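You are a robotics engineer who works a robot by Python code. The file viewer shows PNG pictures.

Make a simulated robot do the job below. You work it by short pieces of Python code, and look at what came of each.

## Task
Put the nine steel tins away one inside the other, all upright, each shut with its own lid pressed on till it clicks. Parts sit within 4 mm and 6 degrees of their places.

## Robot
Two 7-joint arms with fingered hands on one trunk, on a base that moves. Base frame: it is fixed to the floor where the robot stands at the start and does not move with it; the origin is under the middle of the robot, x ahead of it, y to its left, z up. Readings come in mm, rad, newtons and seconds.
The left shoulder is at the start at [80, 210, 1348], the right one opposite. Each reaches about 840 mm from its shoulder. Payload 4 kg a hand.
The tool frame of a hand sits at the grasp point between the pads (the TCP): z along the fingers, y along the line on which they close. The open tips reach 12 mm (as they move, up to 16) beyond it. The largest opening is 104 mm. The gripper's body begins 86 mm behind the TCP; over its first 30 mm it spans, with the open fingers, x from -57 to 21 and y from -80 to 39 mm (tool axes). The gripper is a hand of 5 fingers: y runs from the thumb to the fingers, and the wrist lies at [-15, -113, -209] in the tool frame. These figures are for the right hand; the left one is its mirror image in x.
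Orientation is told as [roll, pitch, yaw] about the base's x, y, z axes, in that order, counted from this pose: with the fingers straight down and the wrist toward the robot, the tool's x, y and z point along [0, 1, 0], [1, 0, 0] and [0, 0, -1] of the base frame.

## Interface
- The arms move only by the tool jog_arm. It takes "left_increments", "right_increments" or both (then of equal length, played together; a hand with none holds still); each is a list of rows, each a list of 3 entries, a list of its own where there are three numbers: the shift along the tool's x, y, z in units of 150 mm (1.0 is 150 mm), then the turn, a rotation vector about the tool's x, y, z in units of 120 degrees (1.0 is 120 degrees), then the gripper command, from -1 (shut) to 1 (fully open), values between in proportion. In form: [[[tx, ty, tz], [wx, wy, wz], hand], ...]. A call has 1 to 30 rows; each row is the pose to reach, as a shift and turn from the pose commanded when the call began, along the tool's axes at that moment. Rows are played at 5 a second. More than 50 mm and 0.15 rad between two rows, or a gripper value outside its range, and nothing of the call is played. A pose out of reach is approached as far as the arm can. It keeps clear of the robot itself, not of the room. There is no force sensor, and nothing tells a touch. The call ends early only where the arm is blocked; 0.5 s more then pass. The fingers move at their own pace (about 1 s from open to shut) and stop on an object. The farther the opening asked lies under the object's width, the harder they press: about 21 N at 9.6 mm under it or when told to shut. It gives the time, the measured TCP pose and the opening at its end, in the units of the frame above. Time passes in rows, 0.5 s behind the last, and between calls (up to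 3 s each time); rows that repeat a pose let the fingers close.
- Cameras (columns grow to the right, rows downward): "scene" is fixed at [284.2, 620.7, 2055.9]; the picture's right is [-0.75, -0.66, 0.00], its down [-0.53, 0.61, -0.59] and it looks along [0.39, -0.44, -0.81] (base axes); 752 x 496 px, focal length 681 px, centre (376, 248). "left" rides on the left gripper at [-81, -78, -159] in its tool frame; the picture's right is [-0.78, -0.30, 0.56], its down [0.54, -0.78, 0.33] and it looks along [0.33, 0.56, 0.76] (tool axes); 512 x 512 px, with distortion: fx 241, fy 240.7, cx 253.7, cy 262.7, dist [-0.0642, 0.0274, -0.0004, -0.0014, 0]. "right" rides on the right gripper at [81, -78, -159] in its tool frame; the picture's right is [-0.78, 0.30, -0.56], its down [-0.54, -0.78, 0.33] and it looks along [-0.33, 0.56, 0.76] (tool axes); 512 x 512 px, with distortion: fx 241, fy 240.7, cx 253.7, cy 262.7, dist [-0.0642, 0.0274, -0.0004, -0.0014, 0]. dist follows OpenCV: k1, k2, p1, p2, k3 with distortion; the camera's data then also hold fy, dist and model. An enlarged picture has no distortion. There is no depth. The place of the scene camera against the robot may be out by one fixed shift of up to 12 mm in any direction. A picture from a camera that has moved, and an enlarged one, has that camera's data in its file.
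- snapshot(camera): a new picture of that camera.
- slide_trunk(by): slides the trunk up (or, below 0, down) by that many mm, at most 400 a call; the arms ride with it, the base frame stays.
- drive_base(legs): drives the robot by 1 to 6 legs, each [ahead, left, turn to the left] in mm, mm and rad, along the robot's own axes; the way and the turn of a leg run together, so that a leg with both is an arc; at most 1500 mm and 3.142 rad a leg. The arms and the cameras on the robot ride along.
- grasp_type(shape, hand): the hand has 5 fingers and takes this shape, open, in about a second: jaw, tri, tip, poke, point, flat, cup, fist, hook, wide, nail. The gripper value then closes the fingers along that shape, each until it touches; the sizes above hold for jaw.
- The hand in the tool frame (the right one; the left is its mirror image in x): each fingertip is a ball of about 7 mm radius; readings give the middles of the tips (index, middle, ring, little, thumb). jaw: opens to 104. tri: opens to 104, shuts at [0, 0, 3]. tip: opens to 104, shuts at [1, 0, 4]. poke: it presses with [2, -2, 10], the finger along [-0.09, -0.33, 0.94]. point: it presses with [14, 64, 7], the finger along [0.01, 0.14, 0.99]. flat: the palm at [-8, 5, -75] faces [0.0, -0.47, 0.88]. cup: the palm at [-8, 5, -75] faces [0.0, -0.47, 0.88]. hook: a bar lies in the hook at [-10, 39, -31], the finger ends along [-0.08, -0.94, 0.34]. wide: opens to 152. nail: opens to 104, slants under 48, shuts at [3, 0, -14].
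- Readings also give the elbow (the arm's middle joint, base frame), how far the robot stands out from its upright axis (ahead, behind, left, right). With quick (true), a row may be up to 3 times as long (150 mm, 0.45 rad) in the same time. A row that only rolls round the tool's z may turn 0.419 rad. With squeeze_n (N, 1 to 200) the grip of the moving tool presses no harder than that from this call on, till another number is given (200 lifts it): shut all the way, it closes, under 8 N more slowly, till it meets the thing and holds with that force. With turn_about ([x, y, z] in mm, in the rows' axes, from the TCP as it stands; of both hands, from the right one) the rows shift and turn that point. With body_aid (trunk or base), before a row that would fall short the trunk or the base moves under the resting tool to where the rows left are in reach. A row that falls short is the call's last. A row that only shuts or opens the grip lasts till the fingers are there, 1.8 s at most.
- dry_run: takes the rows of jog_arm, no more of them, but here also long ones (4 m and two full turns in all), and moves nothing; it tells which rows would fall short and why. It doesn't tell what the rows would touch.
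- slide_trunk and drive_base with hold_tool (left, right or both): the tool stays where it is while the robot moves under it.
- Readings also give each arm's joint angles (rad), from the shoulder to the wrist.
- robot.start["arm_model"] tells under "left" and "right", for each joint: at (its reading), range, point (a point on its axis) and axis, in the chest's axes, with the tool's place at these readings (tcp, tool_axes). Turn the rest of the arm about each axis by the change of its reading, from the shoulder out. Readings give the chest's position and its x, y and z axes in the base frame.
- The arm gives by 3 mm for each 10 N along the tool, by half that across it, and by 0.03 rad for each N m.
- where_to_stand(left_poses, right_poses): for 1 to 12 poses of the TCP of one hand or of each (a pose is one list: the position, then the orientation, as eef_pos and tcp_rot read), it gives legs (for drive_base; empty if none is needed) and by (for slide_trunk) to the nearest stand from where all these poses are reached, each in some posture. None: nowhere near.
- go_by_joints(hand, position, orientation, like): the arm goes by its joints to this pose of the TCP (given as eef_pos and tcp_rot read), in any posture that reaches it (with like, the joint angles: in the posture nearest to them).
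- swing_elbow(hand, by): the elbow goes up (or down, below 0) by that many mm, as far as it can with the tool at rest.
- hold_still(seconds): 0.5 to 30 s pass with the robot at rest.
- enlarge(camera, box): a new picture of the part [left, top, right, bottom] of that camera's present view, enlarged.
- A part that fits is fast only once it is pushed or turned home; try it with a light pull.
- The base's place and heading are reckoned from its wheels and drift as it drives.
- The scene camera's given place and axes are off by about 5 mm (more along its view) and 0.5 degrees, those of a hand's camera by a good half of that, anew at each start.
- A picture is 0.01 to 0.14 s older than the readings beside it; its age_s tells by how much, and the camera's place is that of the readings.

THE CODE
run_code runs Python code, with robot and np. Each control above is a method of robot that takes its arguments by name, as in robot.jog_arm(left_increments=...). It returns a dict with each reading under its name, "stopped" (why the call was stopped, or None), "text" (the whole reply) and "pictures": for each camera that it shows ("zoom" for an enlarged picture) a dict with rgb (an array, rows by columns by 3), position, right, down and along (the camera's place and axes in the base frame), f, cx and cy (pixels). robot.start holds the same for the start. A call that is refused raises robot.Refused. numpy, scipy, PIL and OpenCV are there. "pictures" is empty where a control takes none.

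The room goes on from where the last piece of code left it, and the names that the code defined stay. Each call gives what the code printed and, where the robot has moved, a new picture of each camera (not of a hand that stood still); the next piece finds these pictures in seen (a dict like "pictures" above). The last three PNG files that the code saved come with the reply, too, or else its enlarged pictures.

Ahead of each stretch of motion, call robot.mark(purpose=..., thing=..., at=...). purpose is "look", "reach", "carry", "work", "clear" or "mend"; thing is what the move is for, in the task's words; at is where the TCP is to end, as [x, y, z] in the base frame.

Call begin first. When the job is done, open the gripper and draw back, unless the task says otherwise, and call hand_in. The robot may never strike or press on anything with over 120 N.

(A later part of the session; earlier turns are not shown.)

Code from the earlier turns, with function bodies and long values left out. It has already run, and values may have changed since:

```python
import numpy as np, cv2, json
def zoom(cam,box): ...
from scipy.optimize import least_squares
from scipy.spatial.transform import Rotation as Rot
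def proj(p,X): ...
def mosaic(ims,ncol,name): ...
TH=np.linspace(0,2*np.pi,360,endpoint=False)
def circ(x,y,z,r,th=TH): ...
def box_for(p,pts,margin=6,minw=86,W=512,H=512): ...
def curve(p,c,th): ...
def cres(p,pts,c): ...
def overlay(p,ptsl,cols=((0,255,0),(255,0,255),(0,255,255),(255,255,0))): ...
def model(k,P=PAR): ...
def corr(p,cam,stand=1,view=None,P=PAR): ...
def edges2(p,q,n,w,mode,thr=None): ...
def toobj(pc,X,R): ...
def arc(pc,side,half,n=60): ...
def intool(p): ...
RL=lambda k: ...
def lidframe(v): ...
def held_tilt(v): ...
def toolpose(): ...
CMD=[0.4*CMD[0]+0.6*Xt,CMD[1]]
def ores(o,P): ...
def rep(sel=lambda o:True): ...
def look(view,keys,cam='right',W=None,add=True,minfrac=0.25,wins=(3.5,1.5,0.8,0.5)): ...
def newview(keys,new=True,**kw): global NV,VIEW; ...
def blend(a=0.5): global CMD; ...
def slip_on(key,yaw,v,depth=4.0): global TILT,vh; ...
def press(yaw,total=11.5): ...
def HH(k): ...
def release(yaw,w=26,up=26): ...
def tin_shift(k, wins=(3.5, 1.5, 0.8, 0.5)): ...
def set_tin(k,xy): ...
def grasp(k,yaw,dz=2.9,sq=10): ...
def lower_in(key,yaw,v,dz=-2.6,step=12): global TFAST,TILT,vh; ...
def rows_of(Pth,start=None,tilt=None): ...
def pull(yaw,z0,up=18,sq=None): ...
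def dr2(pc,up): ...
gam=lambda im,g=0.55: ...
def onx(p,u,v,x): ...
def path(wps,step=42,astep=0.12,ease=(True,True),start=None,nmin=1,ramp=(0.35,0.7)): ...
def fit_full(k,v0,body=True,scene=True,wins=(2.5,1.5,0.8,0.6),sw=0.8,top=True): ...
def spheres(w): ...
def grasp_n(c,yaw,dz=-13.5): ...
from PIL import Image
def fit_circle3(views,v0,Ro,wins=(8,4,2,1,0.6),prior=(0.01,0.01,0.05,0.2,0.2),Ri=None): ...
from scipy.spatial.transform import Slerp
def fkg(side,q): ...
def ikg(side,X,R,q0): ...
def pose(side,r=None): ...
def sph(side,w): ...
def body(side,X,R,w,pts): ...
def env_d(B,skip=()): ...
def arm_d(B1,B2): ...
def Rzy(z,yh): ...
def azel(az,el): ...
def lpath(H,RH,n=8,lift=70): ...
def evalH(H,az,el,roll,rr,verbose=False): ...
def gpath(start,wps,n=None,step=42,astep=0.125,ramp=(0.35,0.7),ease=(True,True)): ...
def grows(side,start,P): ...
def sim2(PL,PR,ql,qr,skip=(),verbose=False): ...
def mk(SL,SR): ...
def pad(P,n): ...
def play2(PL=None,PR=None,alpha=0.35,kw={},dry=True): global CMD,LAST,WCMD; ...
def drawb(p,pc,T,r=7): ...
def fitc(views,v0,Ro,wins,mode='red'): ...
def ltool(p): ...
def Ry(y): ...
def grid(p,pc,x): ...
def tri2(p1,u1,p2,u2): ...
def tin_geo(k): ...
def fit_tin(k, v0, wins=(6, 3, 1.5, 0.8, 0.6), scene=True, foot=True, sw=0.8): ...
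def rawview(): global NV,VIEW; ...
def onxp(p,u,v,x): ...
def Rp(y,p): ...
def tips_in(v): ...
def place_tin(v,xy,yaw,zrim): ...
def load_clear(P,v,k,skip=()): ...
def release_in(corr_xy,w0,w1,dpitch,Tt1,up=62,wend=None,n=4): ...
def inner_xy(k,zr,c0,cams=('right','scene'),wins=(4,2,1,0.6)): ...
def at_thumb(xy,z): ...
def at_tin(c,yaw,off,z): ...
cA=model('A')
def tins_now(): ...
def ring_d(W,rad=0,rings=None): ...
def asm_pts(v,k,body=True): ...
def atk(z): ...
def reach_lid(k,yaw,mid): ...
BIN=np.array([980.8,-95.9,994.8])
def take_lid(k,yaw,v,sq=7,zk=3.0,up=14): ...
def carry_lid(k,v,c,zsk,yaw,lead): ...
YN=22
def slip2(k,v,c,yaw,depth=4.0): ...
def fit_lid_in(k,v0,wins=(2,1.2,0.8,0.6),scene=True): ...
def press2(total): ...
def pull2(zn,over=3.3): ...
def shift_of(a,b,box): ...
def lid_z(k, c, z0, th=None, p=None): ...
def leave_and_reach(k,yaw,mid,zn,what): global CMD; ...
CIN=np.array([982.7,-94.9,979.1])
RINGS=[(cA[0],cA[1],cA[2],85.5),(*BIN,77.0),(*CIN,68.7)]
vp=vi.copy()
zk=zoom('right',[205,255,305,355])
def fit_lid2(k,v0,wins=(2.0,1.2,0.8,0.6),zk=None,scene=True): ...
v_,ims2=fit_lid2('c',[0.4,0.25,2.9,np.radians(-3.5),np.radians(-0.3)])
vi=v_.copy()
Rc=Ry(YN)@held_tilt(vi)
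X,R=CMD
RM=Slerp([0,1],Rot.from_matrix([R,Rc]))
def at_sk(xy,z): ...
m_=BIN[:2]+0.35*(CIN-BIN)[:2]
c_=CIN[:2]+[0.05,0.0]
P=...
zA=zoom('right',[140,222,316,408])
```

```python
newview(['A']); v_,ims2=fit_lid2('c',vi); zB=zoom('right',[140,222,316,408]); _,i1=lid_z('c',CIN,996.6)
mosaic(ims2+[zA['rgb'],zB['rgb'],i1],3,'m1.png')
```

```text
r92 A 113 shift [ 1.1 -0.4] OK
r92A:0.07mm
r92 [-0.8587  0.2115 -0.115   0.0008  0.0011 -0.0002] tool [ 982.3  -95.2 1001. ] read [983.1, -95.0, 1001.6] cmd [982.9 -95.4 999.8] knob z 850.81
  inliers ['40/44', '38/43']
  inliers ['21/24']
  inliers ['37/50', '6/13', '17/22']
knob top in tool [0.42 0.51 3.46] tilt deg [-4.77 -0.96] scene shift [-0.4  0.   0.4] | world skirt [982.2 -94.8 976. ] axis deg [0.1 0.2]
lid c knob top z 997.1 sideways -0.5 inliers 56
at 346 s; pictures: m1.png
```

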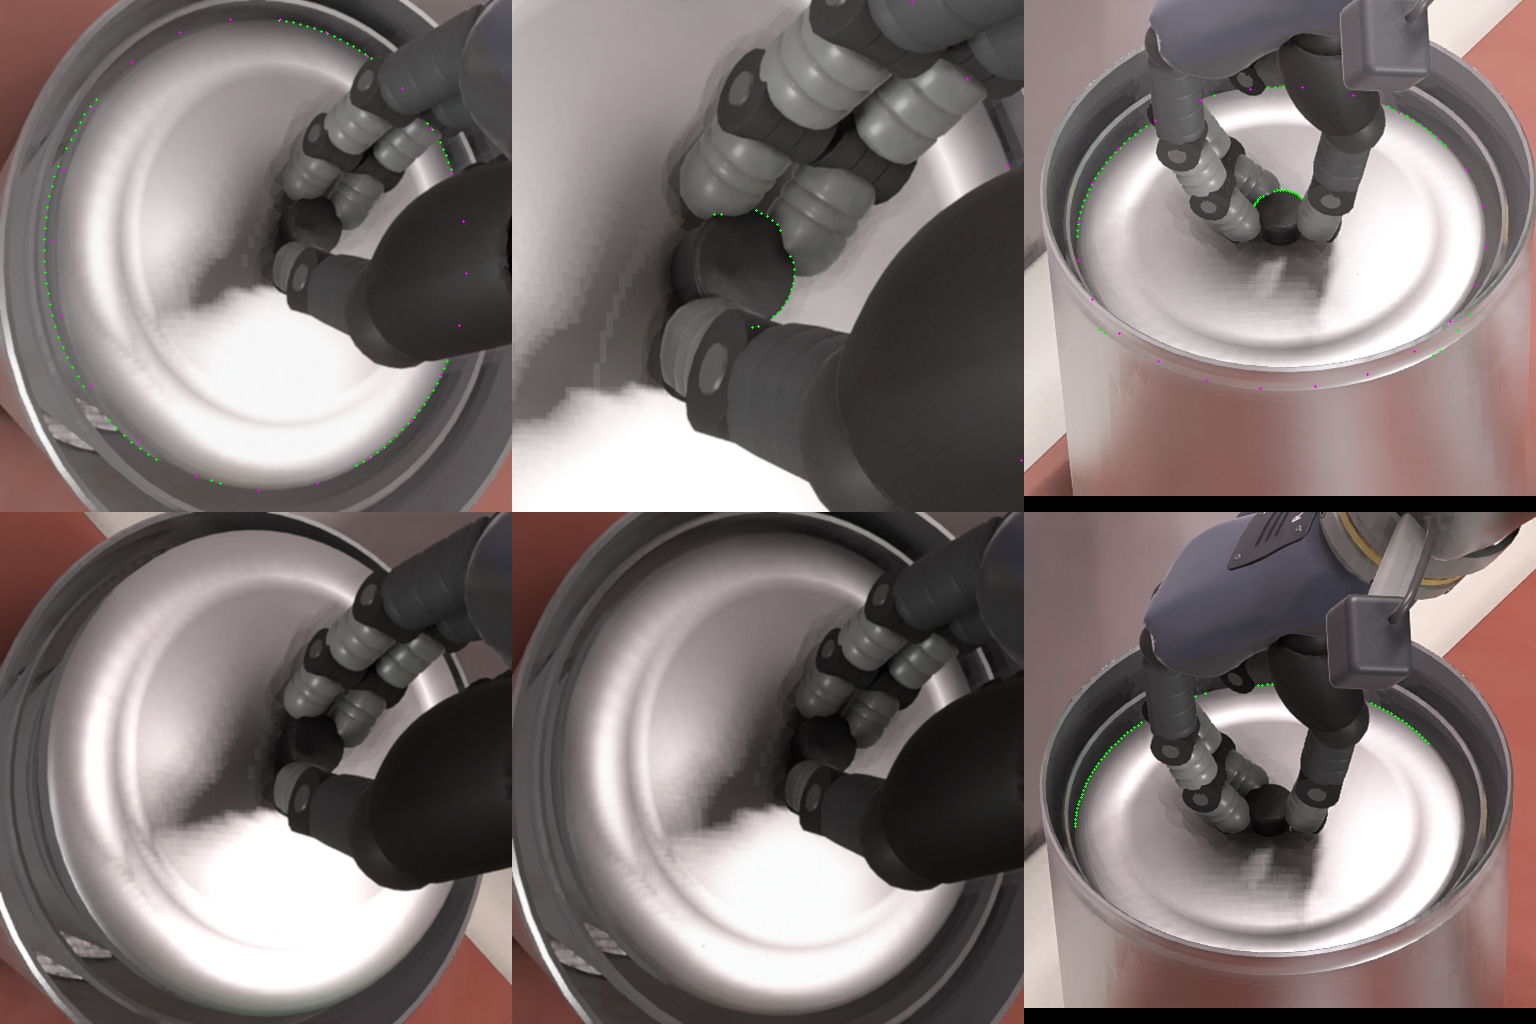

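```python
r=press2(14.0)
_,i1=lid_z('c',CIN,993.4); Image.fromarray(i1).save('m1.png')
```

```text
t 347.6 stop None chest [317.9, -6.4, 1349.0]
right [983.9 -94.9 995.7] err [1.  0.5 9.9] [ 0.0022 -0.0208  0.0019] w 8.9 tips [[9.3, 11.2, 3.2], [-9.4, 10.3, 3.9], [-25.3, -4.1, -66.8], [-36.9, -4.9, -71.5], [0.1, -14.8, 3.6]] q [0.789, 0.466, 0.037, 1.524, 0.251, -1.471, -0.445] elbow [631.4, -118.8, 1073.8]
lid c knob top z 993.0 sideways 0.1 inliers 55
at 348 s; pictures: scene, right, m1.png
```

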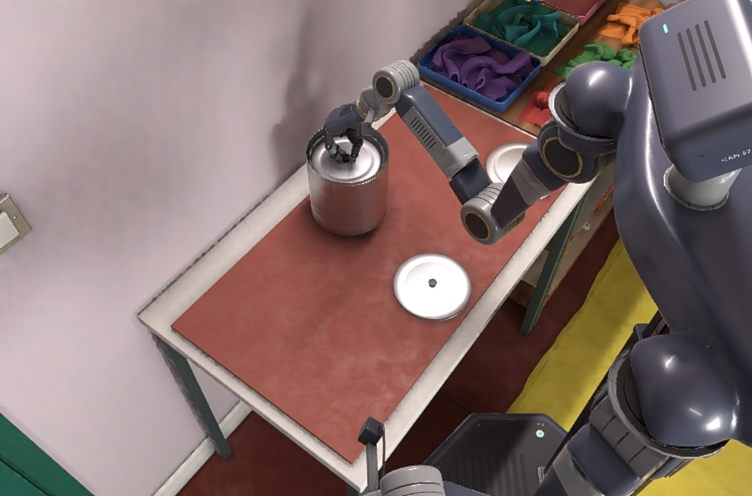

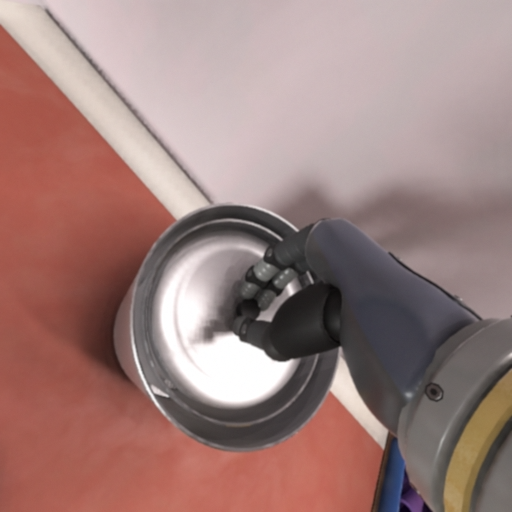

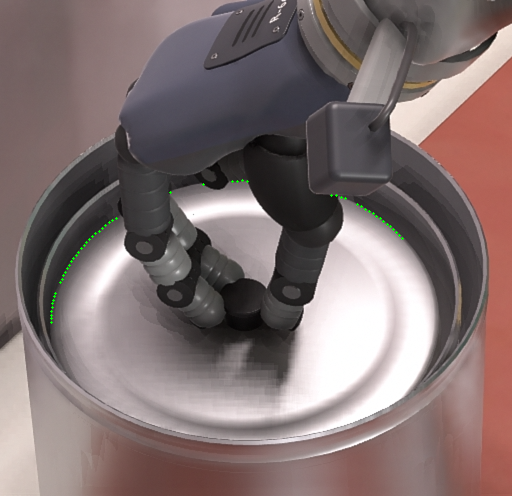

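```python
r=pull2(995.8,3.5)
_,i1=lid_z('c',CIN,993.8); Image.fromarray(i1).save('m1.png')
```

```text
t 348.7 stop None chest [322.6, -8.4, 1349.5]
right [982.9 -96.3 999.3] err [-0.  -0.9  0. ] [-0.0007 -0.0004  0.0015] w 7.3 tips [[9.0, 13.2, 3.1], [-7.5, 11.7, 5.6], [-25.3, -4.1, -66.8], [-36.9, -4.9, -71.5], [-0.2, -12.3, 2.2]] q [0.789, 0.476, 0.037, 1.532, 0.244, -1.506, -0.436] elbow [635.1, -119.4, 1072.6]
lid c knob top z 993.7 sideways 0.0 inliers 48
at 349 s; pictures: scene, m1.png
```

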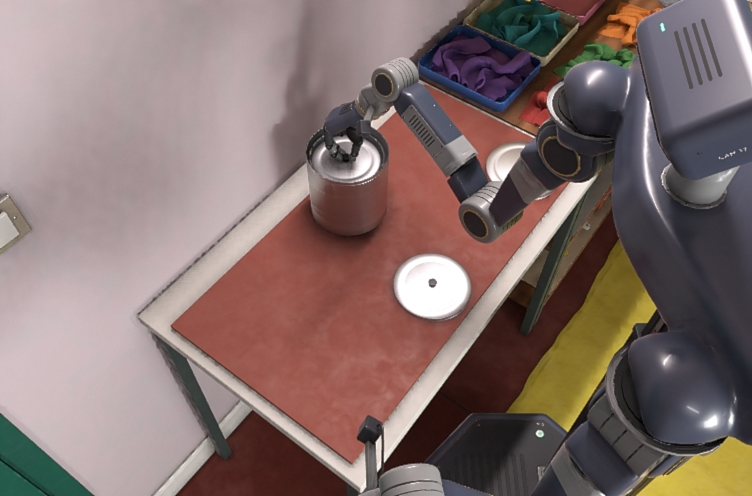

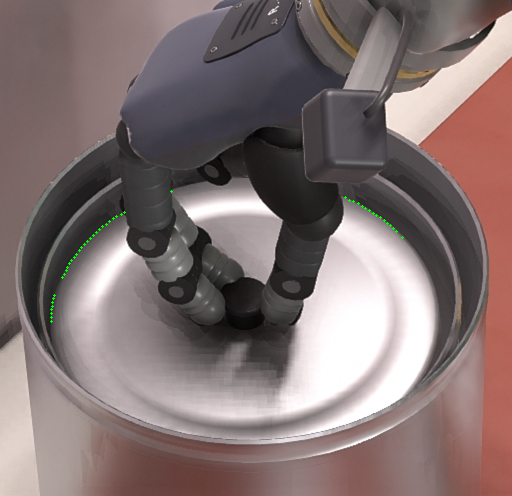

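```python
YL=20
r=leave_and_reach('b',YL,[([775,-63,965],0.75)],998.2,'shut tin 7')
```

```text
11 [17.8, 21.9, 32.5, 47.5, 33.6, 16.3, 17.6, 26.3, 30.6, 55.2, 87.1, 115.2, 128.3, 133.2]
every row is in reach
right fingertips at the last pose, as now bent (base frame): [[708.0, -38.0, 867.0], [713.0, -55.0, 866.0], [703.0, -76.0, 937.0], [707.0, -88.0, 942.0], [686.0, -56.0, 868.0]]
t 350.6 stop None chest [320.5, -7.1, 1350.4]
right [ 982.9  -95.2 1018.1] err [-0.   0.2  1.4] [0.0012 0.0028 0.0009] w 25.4 tips [[8.5, 21.1, 4.2], [-8.2, 21.2, 3.8], [-24.9, -7.4, -54.8], [-37.4, -7.5, -61.8], [-0.1, -20.7, 2.7]] q [0.791, 0.464, 0.047, 1.6, 0.267, -1.51, -0.442] elbow [632.0, -118.9, 1071.5]
t 354.3 stop None chest [319.2, -8.0, 1350.9]
right [699.1 -50.8 870.7] err [ 0.6 -0.  -0.3] [0.0031 0.0032 0.0009] w 25.4 tips [[8.5, 21.1, 4.2], [-8.2, 21.2, 3.8], [-24.9, -7.4, -54.8], [-35.8, -9.4, -61.4], [-0.1, -20.7, 2.7]] q [0.36, -0.735, 0.086, 2.033, 0.129, -0.656, -0.106] elbow [314.0, -189.5, 1139.0]
at 354 s; pictures: scene, right
```

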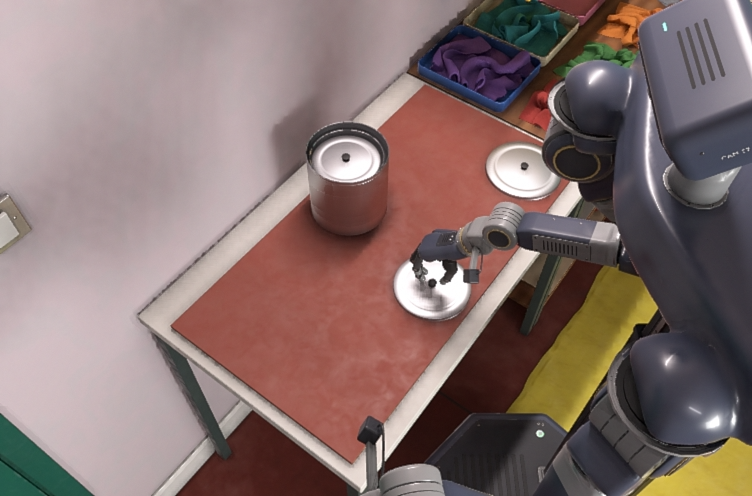

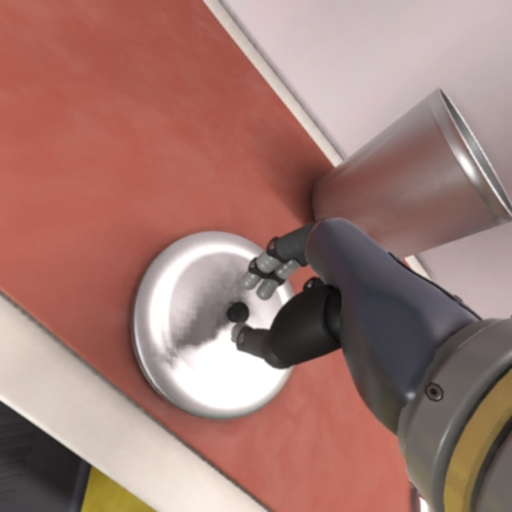

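```python
rawview(); Xt,Rt=toolpose(); c=model('b'); print(c.round(1),(Rt.T@(c[:3]-Xt)).round(2))
vi,ims2=fit_full('b',np.r_[Rt.T@(c[:3]-Xt),0,0],body=False,wins=(4,2,1.2,0.8,0.6))
v_,ims3=fit_lid2('b',vi,wins=(1.2,0.8,0.6))
_,i1=lid_z('c',CIN,993.4); o,i3=inner_xy('B',994.8,BIN,cams=('scene',),wins=(2,1,0.6))
mosaic(ims2+[i1]+ims3,3,'m1.png')
```

```text
tool [698.4 -50.4 870. ] read [699.1, -50.8, 870.7] cmd [698.7 -50.8 870.9]
[698.8 -50.7 850.8   9.3] [-0.45  0.31 19.21]
  inliers ['65/72', '38/45', '37/42']
  inliers ['72/72', '21/28', '34/37']
knob top in tool [-0.54 -0.03 20.3 ] tilt deg [-0.12  0.25] scene shift [-1.1  0.5  0.9] | world skirt [698.4 -50.7 828.2] foot  axis deg [ 0.1 -0.4]
  inliers ['35/47', '37/41']
  inliers ['30/31']
  inliers ['27/47', '39/40', '27/27']
knob top in tool [-0.46 -0.06 20.06] tilt deg [0.01 0.26] scene shift [-0.8  0.4  0.5] | world skirt [698.3 -50.7 828.5] axis deg [ 0.3 -0.4]
lid c knob top z 994.2 sideways -0.1 inliers 81
scene B [981.4 -96. ] 0.69 | A [980.3 -97.1] 0.71 | offset [1.1 1.1]
at 354 s; pictures: m1.png
```

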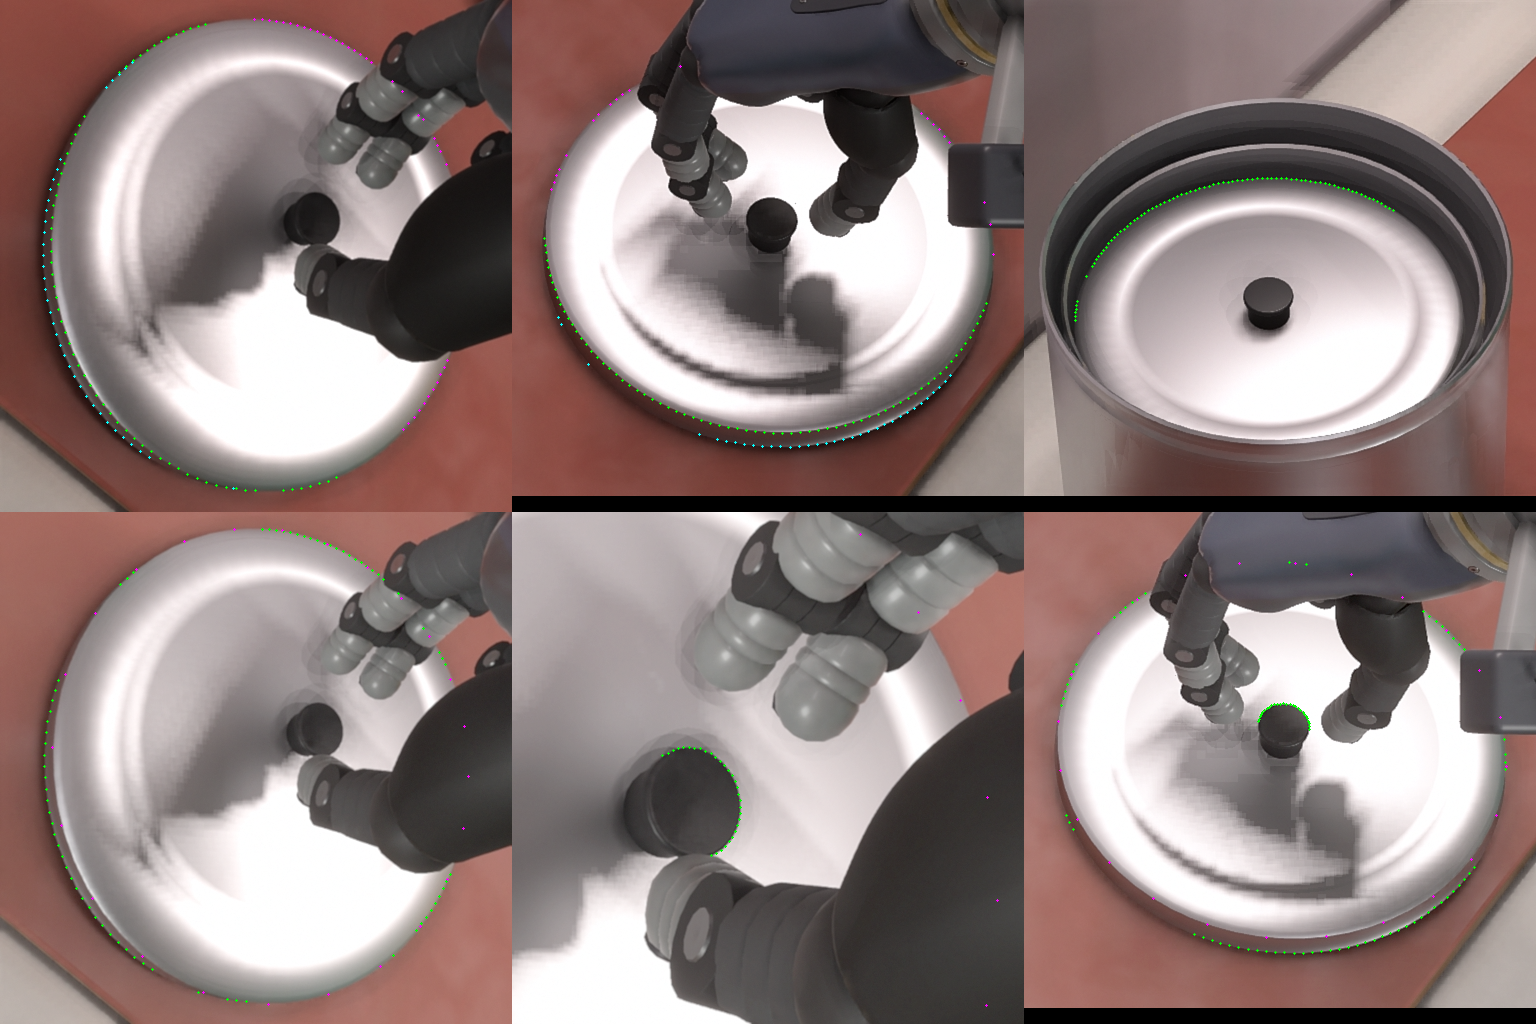

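```python
import inspect
z,im=lid_z('c',CIN,993.4)
from PIL import Image
Image.fromarray(im).save('lc.png')
```

```text
lid c knob top z 994.1 sideways -0.1 inliers 81
at 354 s; pictures: lc.png
```

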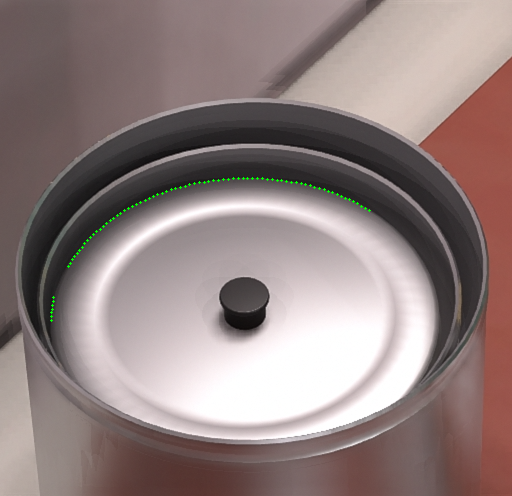

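```python
r=take_lid('b',YL,[-0.5,-0.05,20.1])
```

```text
t 356.6 stop None chest [319.0, -8.0, 1350.9]
right [698.2 -53.7 853.5] err [-0.4 -2.1 -0.3] [-0.0057  0.0011 -0.0011] w 10.5 tips [[8.8, 13.1, 3.4], [-8.8, 12.1, 3.0], [-25.2, -6.2, -57.1], [-36.2, -7.7, -64.3], [-1.7, -14.8, 2.2]] q [0.36, -0.723, 0.084, 1.972, 0.122, -0.606, -0.11] elbow [312.2, -184.2, 1138.1]
t 358.2 stop None chest [319.3, -8.0, 1350.9]
right [699.4 -52.1 868.5] err [ 0.8 -0.5  0.7] [-0.006  -0.0011 -0.0011] w 9.0 tips [[8.8, 13.5, 5.4], [-8.9, 12.1, 3.5], [-24.8, -4.9, -65.5], [-37.4, -4.7, -71.5], [0.2, -13.2, 3.1]] q [0.36, -0.737, 0.087, 2.026, 0.122, -0.646, -0.106] elbow [312.9, -188.3, 1140.4]
at 358 s; pictures: scene, right
```

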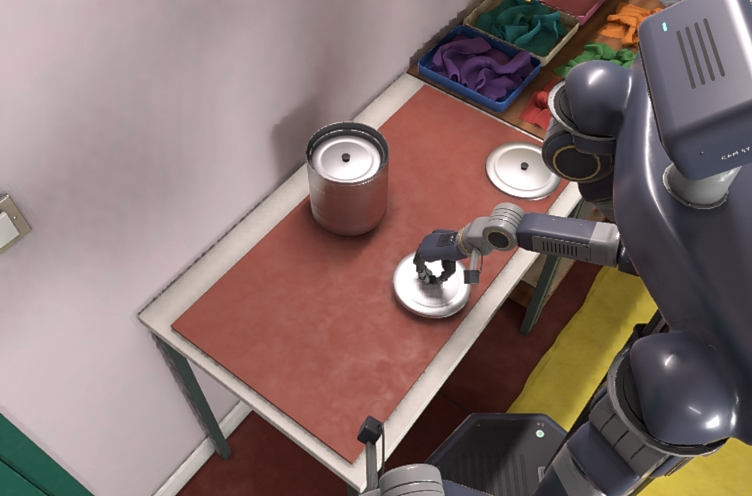

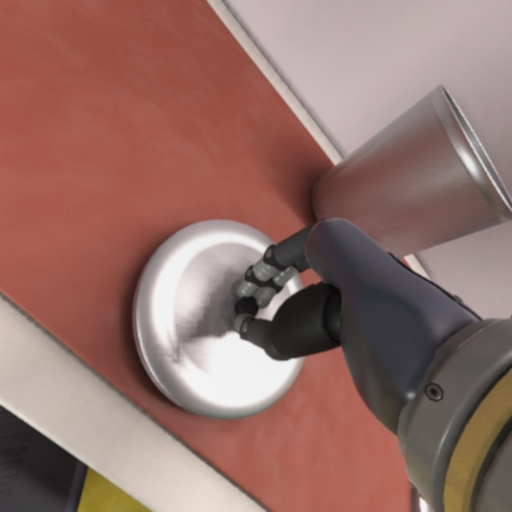

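```python
rawview(); out=fit_full('b',[0.3,0,3.2,np.radians(-2),0],body=False,wins=(5,3,1.5,0.8,0.6))
vb=out[0]; print(vb)
v2,ims=fit_lid2('b',vb)
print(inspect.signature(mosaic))
Image.fromarray(np.hstack([np.asarray(Image.fromarray(i).resize((512,512))) for i in ims])).save('lb.png')
```

```text
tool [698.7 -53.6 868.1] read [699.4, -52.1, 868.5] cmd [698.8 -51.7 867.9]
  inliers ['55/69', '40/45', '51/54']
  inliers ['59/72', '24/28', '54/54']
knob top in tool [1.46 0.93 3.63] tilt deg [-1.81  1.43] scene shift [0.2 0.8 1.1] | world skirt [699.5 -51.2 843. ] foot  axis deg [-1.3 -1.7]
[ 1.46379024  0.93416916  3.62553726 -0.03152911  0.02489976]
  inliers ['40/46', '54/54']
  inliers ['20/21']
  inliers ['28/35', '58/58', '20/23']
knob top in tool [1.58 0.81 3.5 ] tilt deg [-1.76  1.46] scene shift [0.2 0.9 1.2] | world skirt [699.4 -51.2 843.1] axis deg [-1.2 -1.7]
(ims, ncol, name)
at 358 s; pictures: lb.png
```

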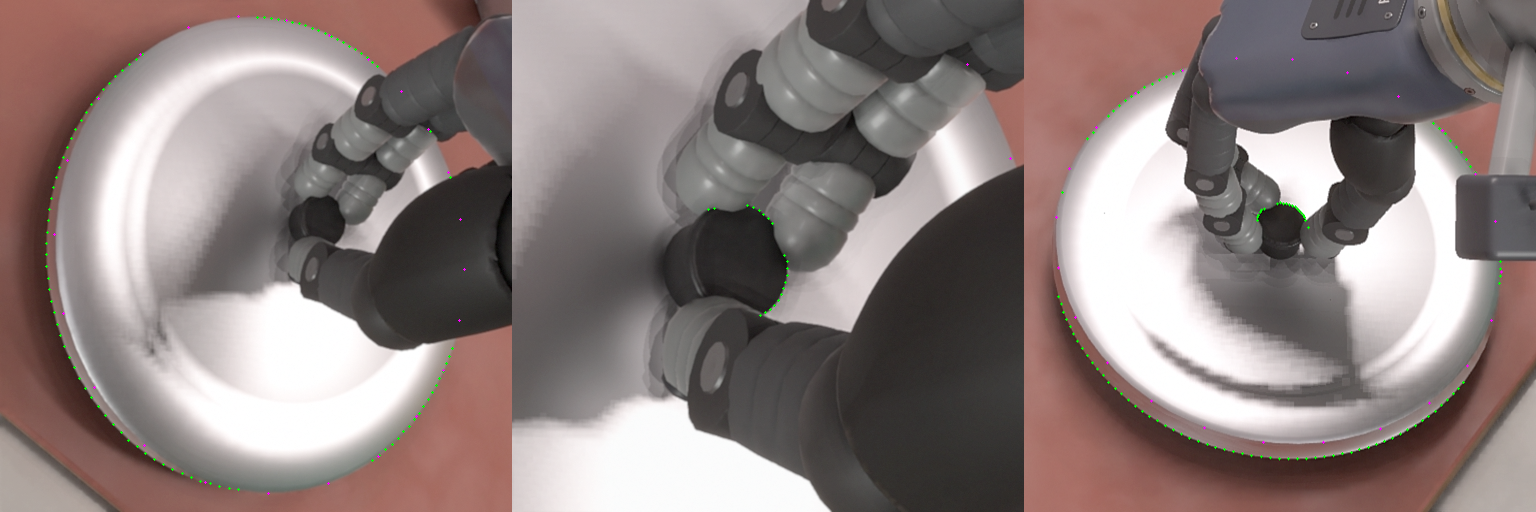

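```python
BIN=np.array([981.2,-96.0,994.8])
RINGS=[RINGS[0],(BIN[0],BIN[1],BIN[2],77.0)]
vp=np.array([1.4,0.8,3.2,np.radians(-3.0),np.radians(1.2)])
cm=(BIN[:2]+cA[:2])/2
r=carry_lid('b',vp,cm,cA[2]+12,YN,12)
```

```text
16 [113.3, 112.1, 108.3, 100.4, 88.0, 71.6, 51.7, 28.4, 13.8, 13.2, 12.7, 12.6, 12.4, 12.2, 12.1, 12.0] [874, 888, 911, 942, 970, 997, 1021, 1041, 1048, 1048, 1048, 1048, 1048, 1048, 1047, 1047]
t 362.4 stop None chest [322.7, -7.7, 1350.6]
right [ 979.6  -99.4 1047.5] err [-1.  -1.4  0.2] [-0.001  -0.0029 -0.0043] w 9.0 tips [[9.5, 11.5, 5.5], [-8.9, 12.1, 3.5], [-24.8, -4.9, -65.5], [-37.4, -4.7, -71.5], [-0.5, -14.1, 2.7]] q [0.485, 0.557, 0.442, 1.641, 0.073, -1.63, -0.571] elbow [650.6, -72.5, 1083.0]
at 362 s; pictures: scene, right
```

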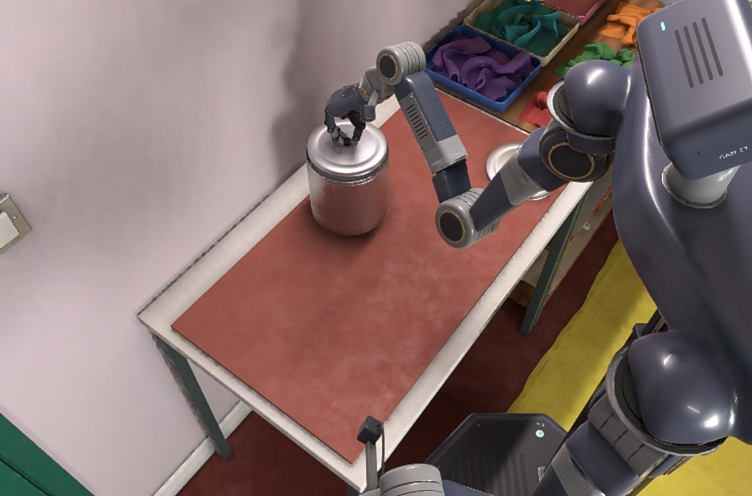

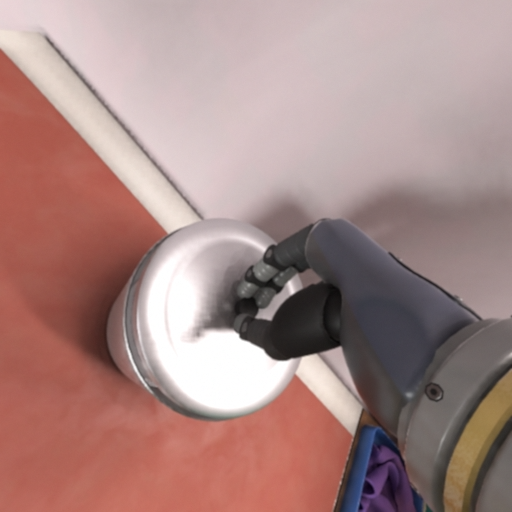

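```python
rawview()
v,ims=fit_lid2('b',vp)
Image.fromarray(np.hstack([np.asarray(Image.fromarray(i).resize((512,512))) for i in ims])).save('lb.png')
```

```text
tool [ 980.   -98.9 1046.1] read [979.6, -99.4, 1047.5] cmd [ 980.3  -98.4 1047.3]
  inliers ['41/48', '50/51']
  inliers ['18/20']
  inliers ['42/52', '58/58', '17/22']
knob top in tool [1.   0.46 4.02] tilt deg [-3.46  3.75] scene shift [-0.7  0.6  0.7] | world skirt [ 979.7  -97.  1020.6] axis deg [ 0.4 -2.5]
at 362 s; pictures: lb.png
```

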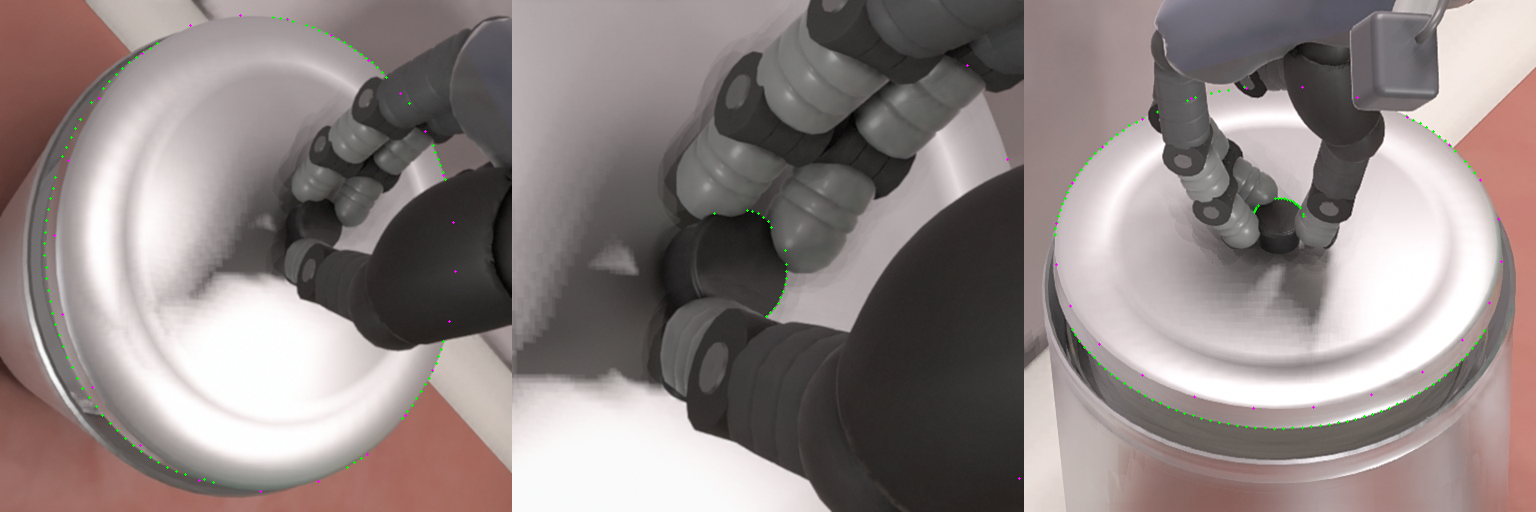

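```python
ims=newview(['A'],new=False)
v,ims2=fit_lid2('b',v)
Image.fromarray(np.hstack([np.asarray(Image.fromarray(np.asarray(i)).resize((640,640))) for i in list(ims)+[ims2[0]]])).save('lb.png')
```

```text
  r95 A 47 shift [-0.3  0.2] OK
r95A:0.15mm
r95 [ 0.2081 -0.0354 -0.334  -0.0005 -0.0007  0.0001] tool [ 980.3  -99.  1045.9] read [979.6, -99.4, 1047.5] cmd [ 980.3  -98.4 1047.3] knob z 850.81
  inliers ['41/49', '47/49']
  inliers ['17/19']
  inliers ['42/52', '58/58', '17/22']
knob top in tool [0.95 0.44 4.08] tilt deg [-3.47  3.79] scene shift [-0.7  0.5  0.8] | world skirt [ 980.   -97.2 1020.3] axis deg [ 0.4 -2.5]
at 362 s; pictures: lb.png
```

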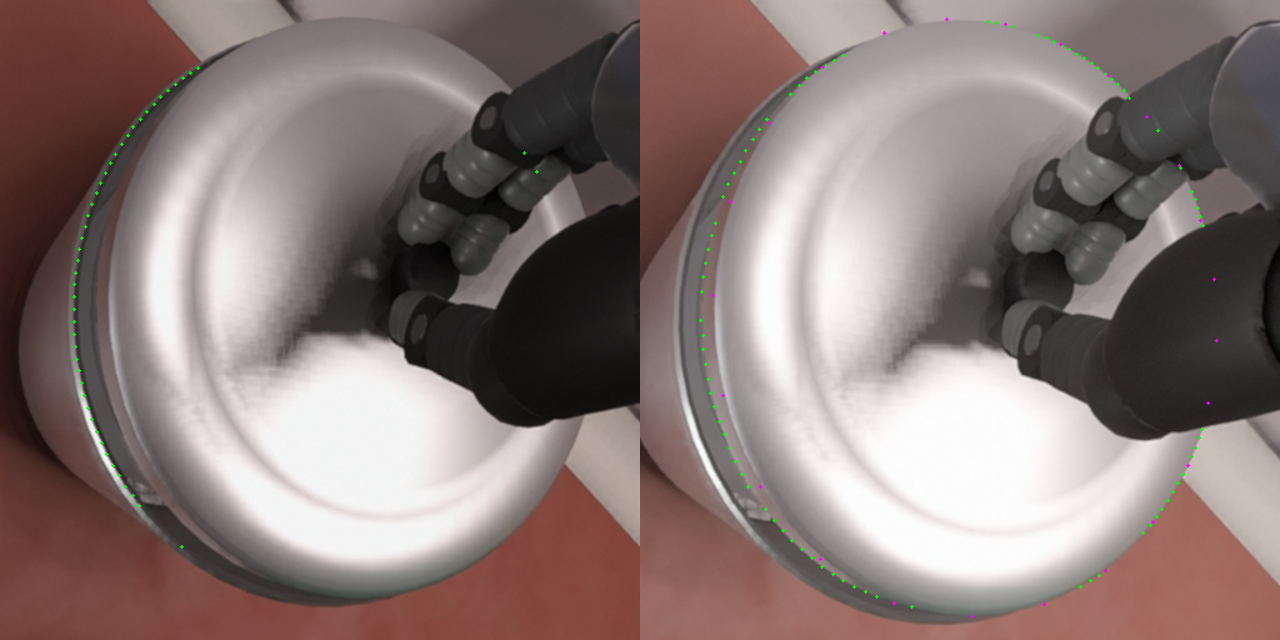

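```python
vb=v.copy()
blend(0.6); X,R=CMD
Rc=Ry(YN)@held_tilt(vb); RM=Slerp([0,1],Rot.from_matrix([R,Rc]))
def tc(c,z,Rq): return np.array([c[0],c[1],z+21.5])-Rq@vb[:3]
cm=np.array([980.6,-96.6])
Xt,Rt=toolpose(); print(X,Xt,np.degrees(Rot.from_matrix(Rt@R.T).as_rotvec()))
P=[]
for z,a,c in ((1019.8,0.3,cm),(1018.3,0.75,cm),(1015.5,1,cm),(1012,1,cm),(1008,1,cm),(1004,1,(980.8,-96.4)),(1001,1,(981.0,-96.2)),(999.5,1,(981.0,-96.2))):
    Rq=RM(a).as_matrix(); P.append((tc(c,z,Rq),Rq,0))
print([p[0].round(1) for p in P])
r=play2(None,P,alpha=0)
```

```text
[ 980.29171266  -98.76048341 1046.45378795] [ 980.28055441  -98.99780422 1045.86757282] [-0.02436036 -0.09615319 -0.22785846]
[array([ 980.7,  -97.4, 1045.4]), array([ 980.7,  -97.3, 1043.9]), array([ 980.7,  -97.3, 1041.2]), array([ 980.7,  -97.3, 1037.7]), array([ 980.7,  -97.3, 1033.7]), array([ 980.9,  -97.1, 1029.7]), array([ 981.1,  -96.9, 1026.7]), array([ 981.1,  -96.9, 1025.2])]
t 364.3 stop None chest [322.7, -7.7, 1350.6]
right [ 980.7  -96.6 1024.7] err [-0.4  0.3 -0.5] [0.0038 0.002  0.0008] w 8.7 tips [[9.5, 11.5, 5.5], [-8.9, 12.1, 3.5], [-24.8, -4.9, -65.5], [-37.4, -4.7, -71.5], [-0.5, -14.1, 2.7]] q [0.468, 0.511, 0.426, 1.621, 0.051, -1.559, -0.571] elbow [637.8, -72.1, 1079.7]
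at 364 s; pictures: scene, right
```

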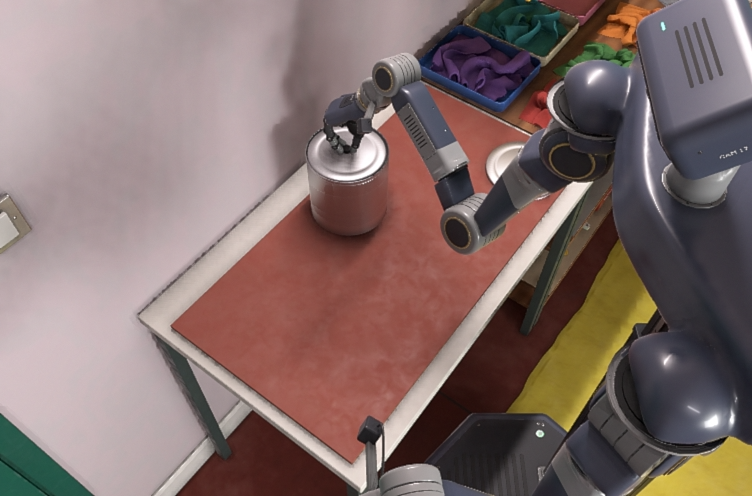

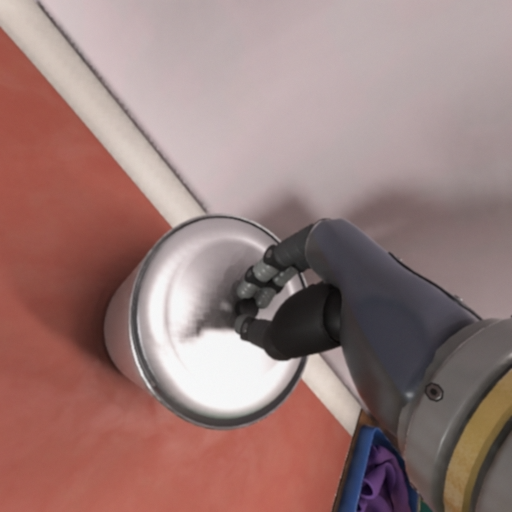

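```python
ims=newview(['A'])
v,ims2=fit_lid2('b',vb)
Image.fromarray(np.hstack([np.asarray(Image.fromarray(np.asarray(i)).resize((600,600))) for i in list(ims)+[ims2[0],ims2[2]]])).save('lb.png')
```

```text
r96 A 101 shift [ 1.2 -0.1] OK
r96A:0.10mm
r96 [-0.8623 -0.1334 -0.2392  0.0002  0.0007 -0.0005] tool [ 980.   -95.7 1026.5] read [980.7, -96.6, 1024.7] cmd [ 981.1  -96.9 1025.2] knob z 850.81
  inliers ['48/49', '28/45']
  inliers ['15/20']
  inliers ['41/46', '23/38', '16/23']
knob top in tool [0.58 0.39 4.42] tilt deg [-3.91  4.03] scene shift [-0.2  0.2  0.4] | world skirt [ 980.1  -95.1 1000.5] axis deg [-0.1 -0.6]
at 364 s; pictures: lb.png
```

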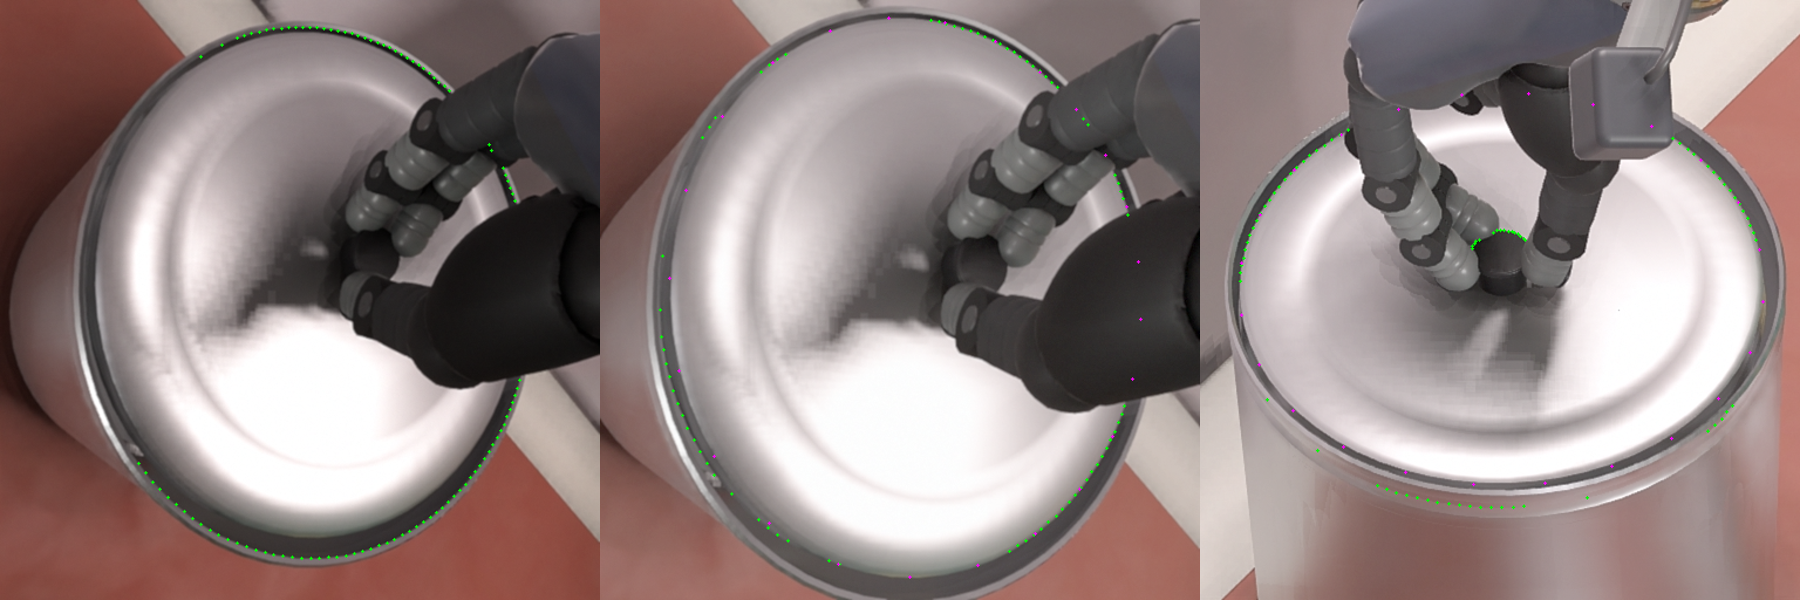

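```python
vb=0.6*v+0.4*vb
blend(0.5); X,R=CMD
Rc=Ry(YN)@held_tilt(vb); RM=Slerp([0,1],Rot.from_matrix([R,Rc]))
t=tc(BIN,BIN[2],Rc)
robot.mark(purpose='work',thing='lid of tin 8 (from the smallest)',at=[float(t[0]),float(t[1]),float(t[2]-7)])
P=[(np.r_[(X*(1-a)+t*a)[:2],t[2]+z],RM(a).as_matrix(),0) for z,a in ((3.3,0.8),(1.0,1),(-1.4,1),(-4,1))]
print(X,t)
r=play2(None,P,alpha=0)
```

```text
[ 980.55300555  -96.30655878 1025.82079608] [ 981.24318009  -96.4489768  1020.64039277]
t 365.6 stop None chest [322.6, -7.7, 1350.6]
right [ 981.4  -97.1 1015.4] err [ 0.2 -0.7 -1.2] [ 0.0019 -0.0027  0.0012] w 8.7 tips [[9.5, 11.5, 5.5], [-8.9, 12.1, 3.5], [-24.8, -4.9, -65.5], [-37.4, -4.7, -71.5], [-0.5, -14.1, 2.7]] q [0.466, 0.497, 0.426, 1.607, 0.052, -1.527, -0.574] elbow [634.7, -72.8, 1077.2]
at 366 s; pictures: scene, right
```

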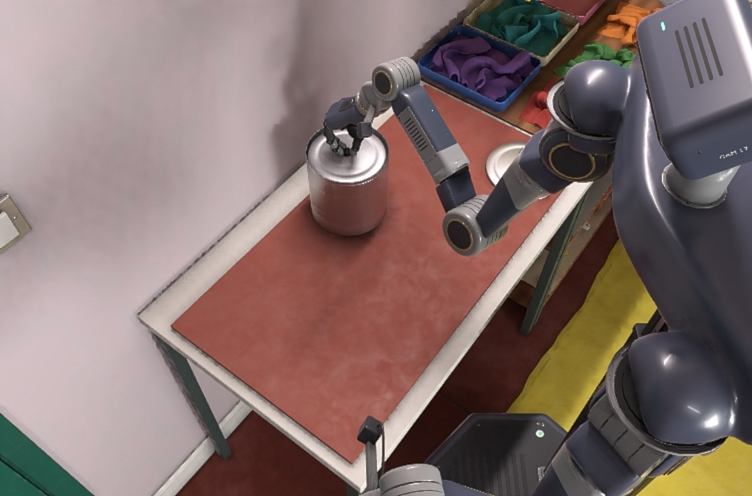

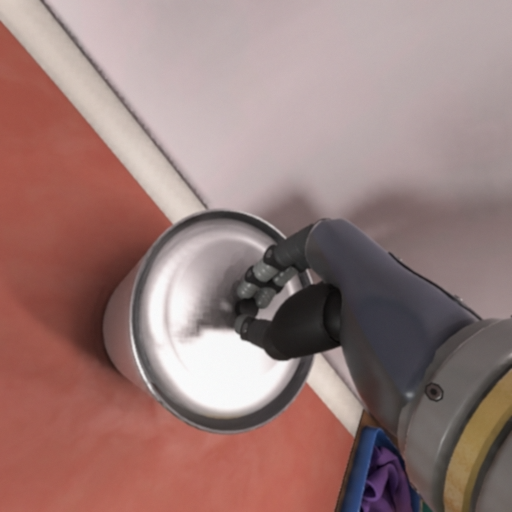

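```python
ims=newview(['A'])
v,ims2=fit_lid2('b',vb)
z,im=lid_z('b',BIN,1012.3)
Image.fromarray(np.hstack([np.asarray(Image.fromarray(np.asarray(i)).resize((600,600))) for i in [ims2[0],ims2[2],im]])).save('lb.png')
```

```text
r97 A 127 shift [1.5 0.1] OK
r97A:0.10mm
r97 [-1.2243 -0.0943 -0.0061  0.0004  0.0013 -0.0007] tool [ 980.8  -96.4 1016.9] read [981.4, -97.1, 1015.4] cmd [ 981.2  -96.4 1016.6] knob z 850.81
  inliers ['39/48', '27/32']
  inliers ['17/20']
  inliers ['35/45', '12/24', '16/21']
knob top in tool [0.47 0.41 4.38] tilt deg [-3.49  4.83] scene shift [-0.7  0.5  0.8] | world skirt [980.7 -95.9 991. ] axis deg [ 0.5 -0.8]
lid b knob top z 1011.3 sideways 0.0 inliers 60
at 366 s; pictures: lb.png
```

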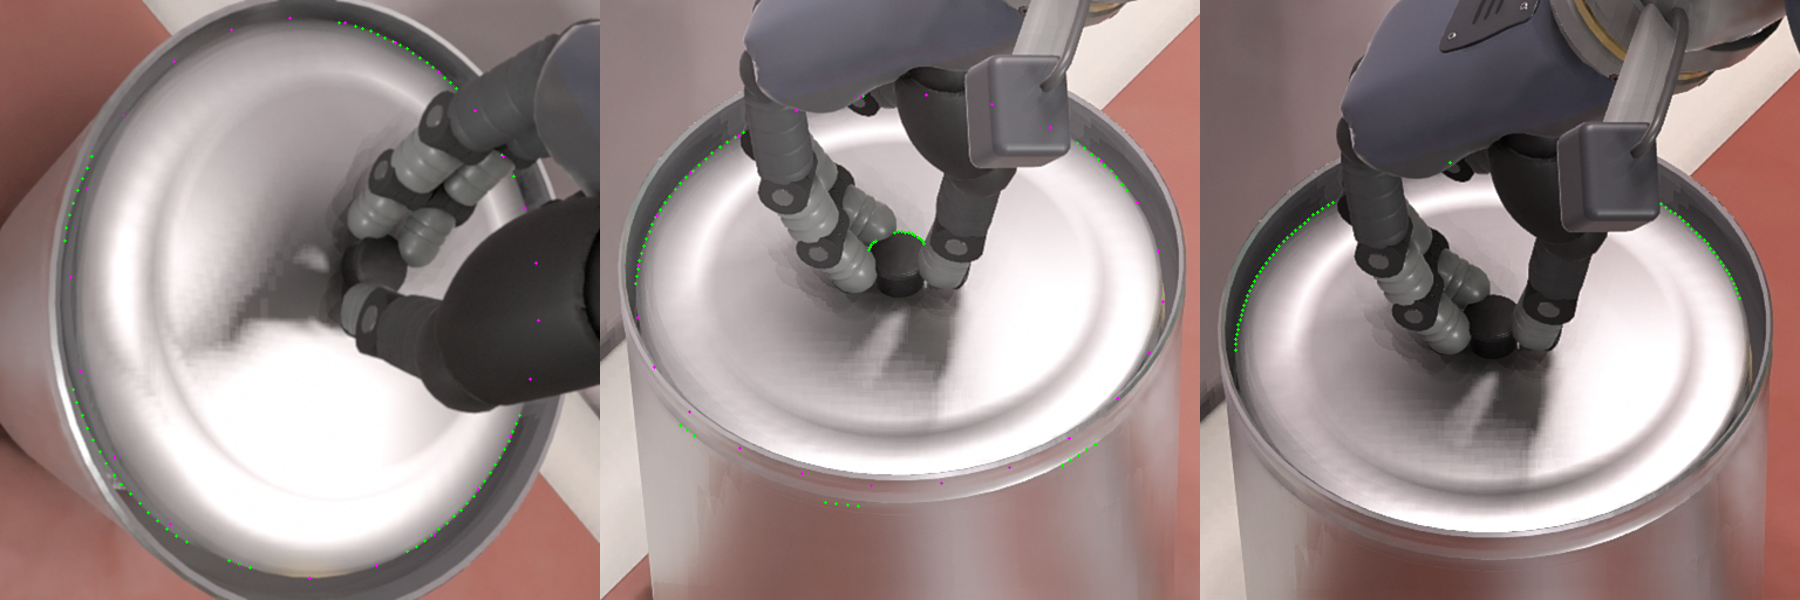

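```python
r=press2(15)
z,im=lid_z('b',BIN,1009.1)
Image.fromarray(im).save('lb.png')
```

```text
t 367.2 stop None chest [317.3, -7.0, 1350.7]
right [ 983.2  -95.1 1012.2] err [ 2.   1.3 10.6] [ 0.0077 -0.0197 -0.0027] w 10.7 tips [[8.9, 10.3, 3.9], [-7.9, 10.6, 3.0], [-24.8, -4.9, -65.5], [-37.4, -4.7, -71.5], [-0.7, -16.1, 2.8]] q [0.464, 0.483, 0.429, 1.599, 0.066, -1.491, -0.572] elbow [631.8, -73.8, 1075.7]
lid b knob top z 1008.7 sideways -0.0 inliers 60
at 367 s; pictures: scene, right, lb.png
```

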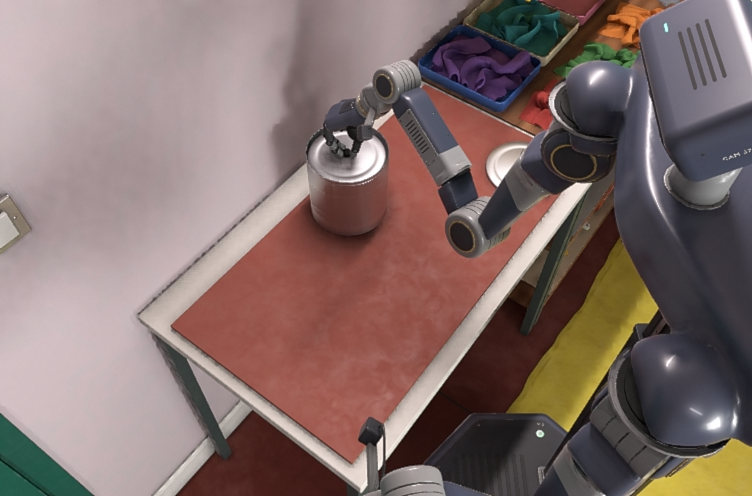

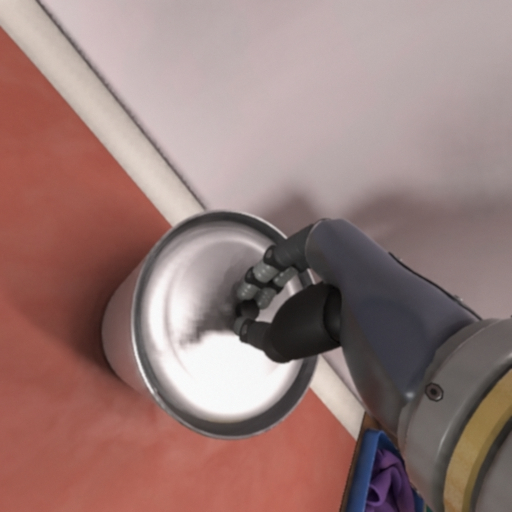

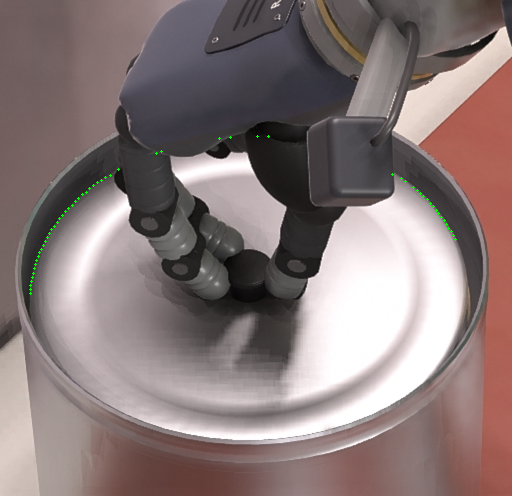

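```python
r=pull2(1012.3,3.7)
z,im=lid_z('b',BIN,1009.1)
Image.fromarray(im).save('lb.png')
```

```text
t 368.4 stop None chest [320.3, -7.4, 1351.0]
right [ 982.5  -96.  1018.4] err [1.3 0.4 2.4] [ 0.0003 -0.0066  0.0014] w 10.2 tips [[8.9, 10.3, 3.9], [-7.9, 10.6, 3.0], [-24.8, -4.9, -65.5], [-37.4, -4.7, -71.5], [1.3, -7.9, 1.0]] q [0.466, 0.499, 0.424, 1.607, 0.052, -1.529, -0.572] elbow [636.6, -72.1, 1078.3]
lid b knob top z 1008.6 sideways 0.3 inliers 58
at 368 s; pictures: scene, right, lb.png
```

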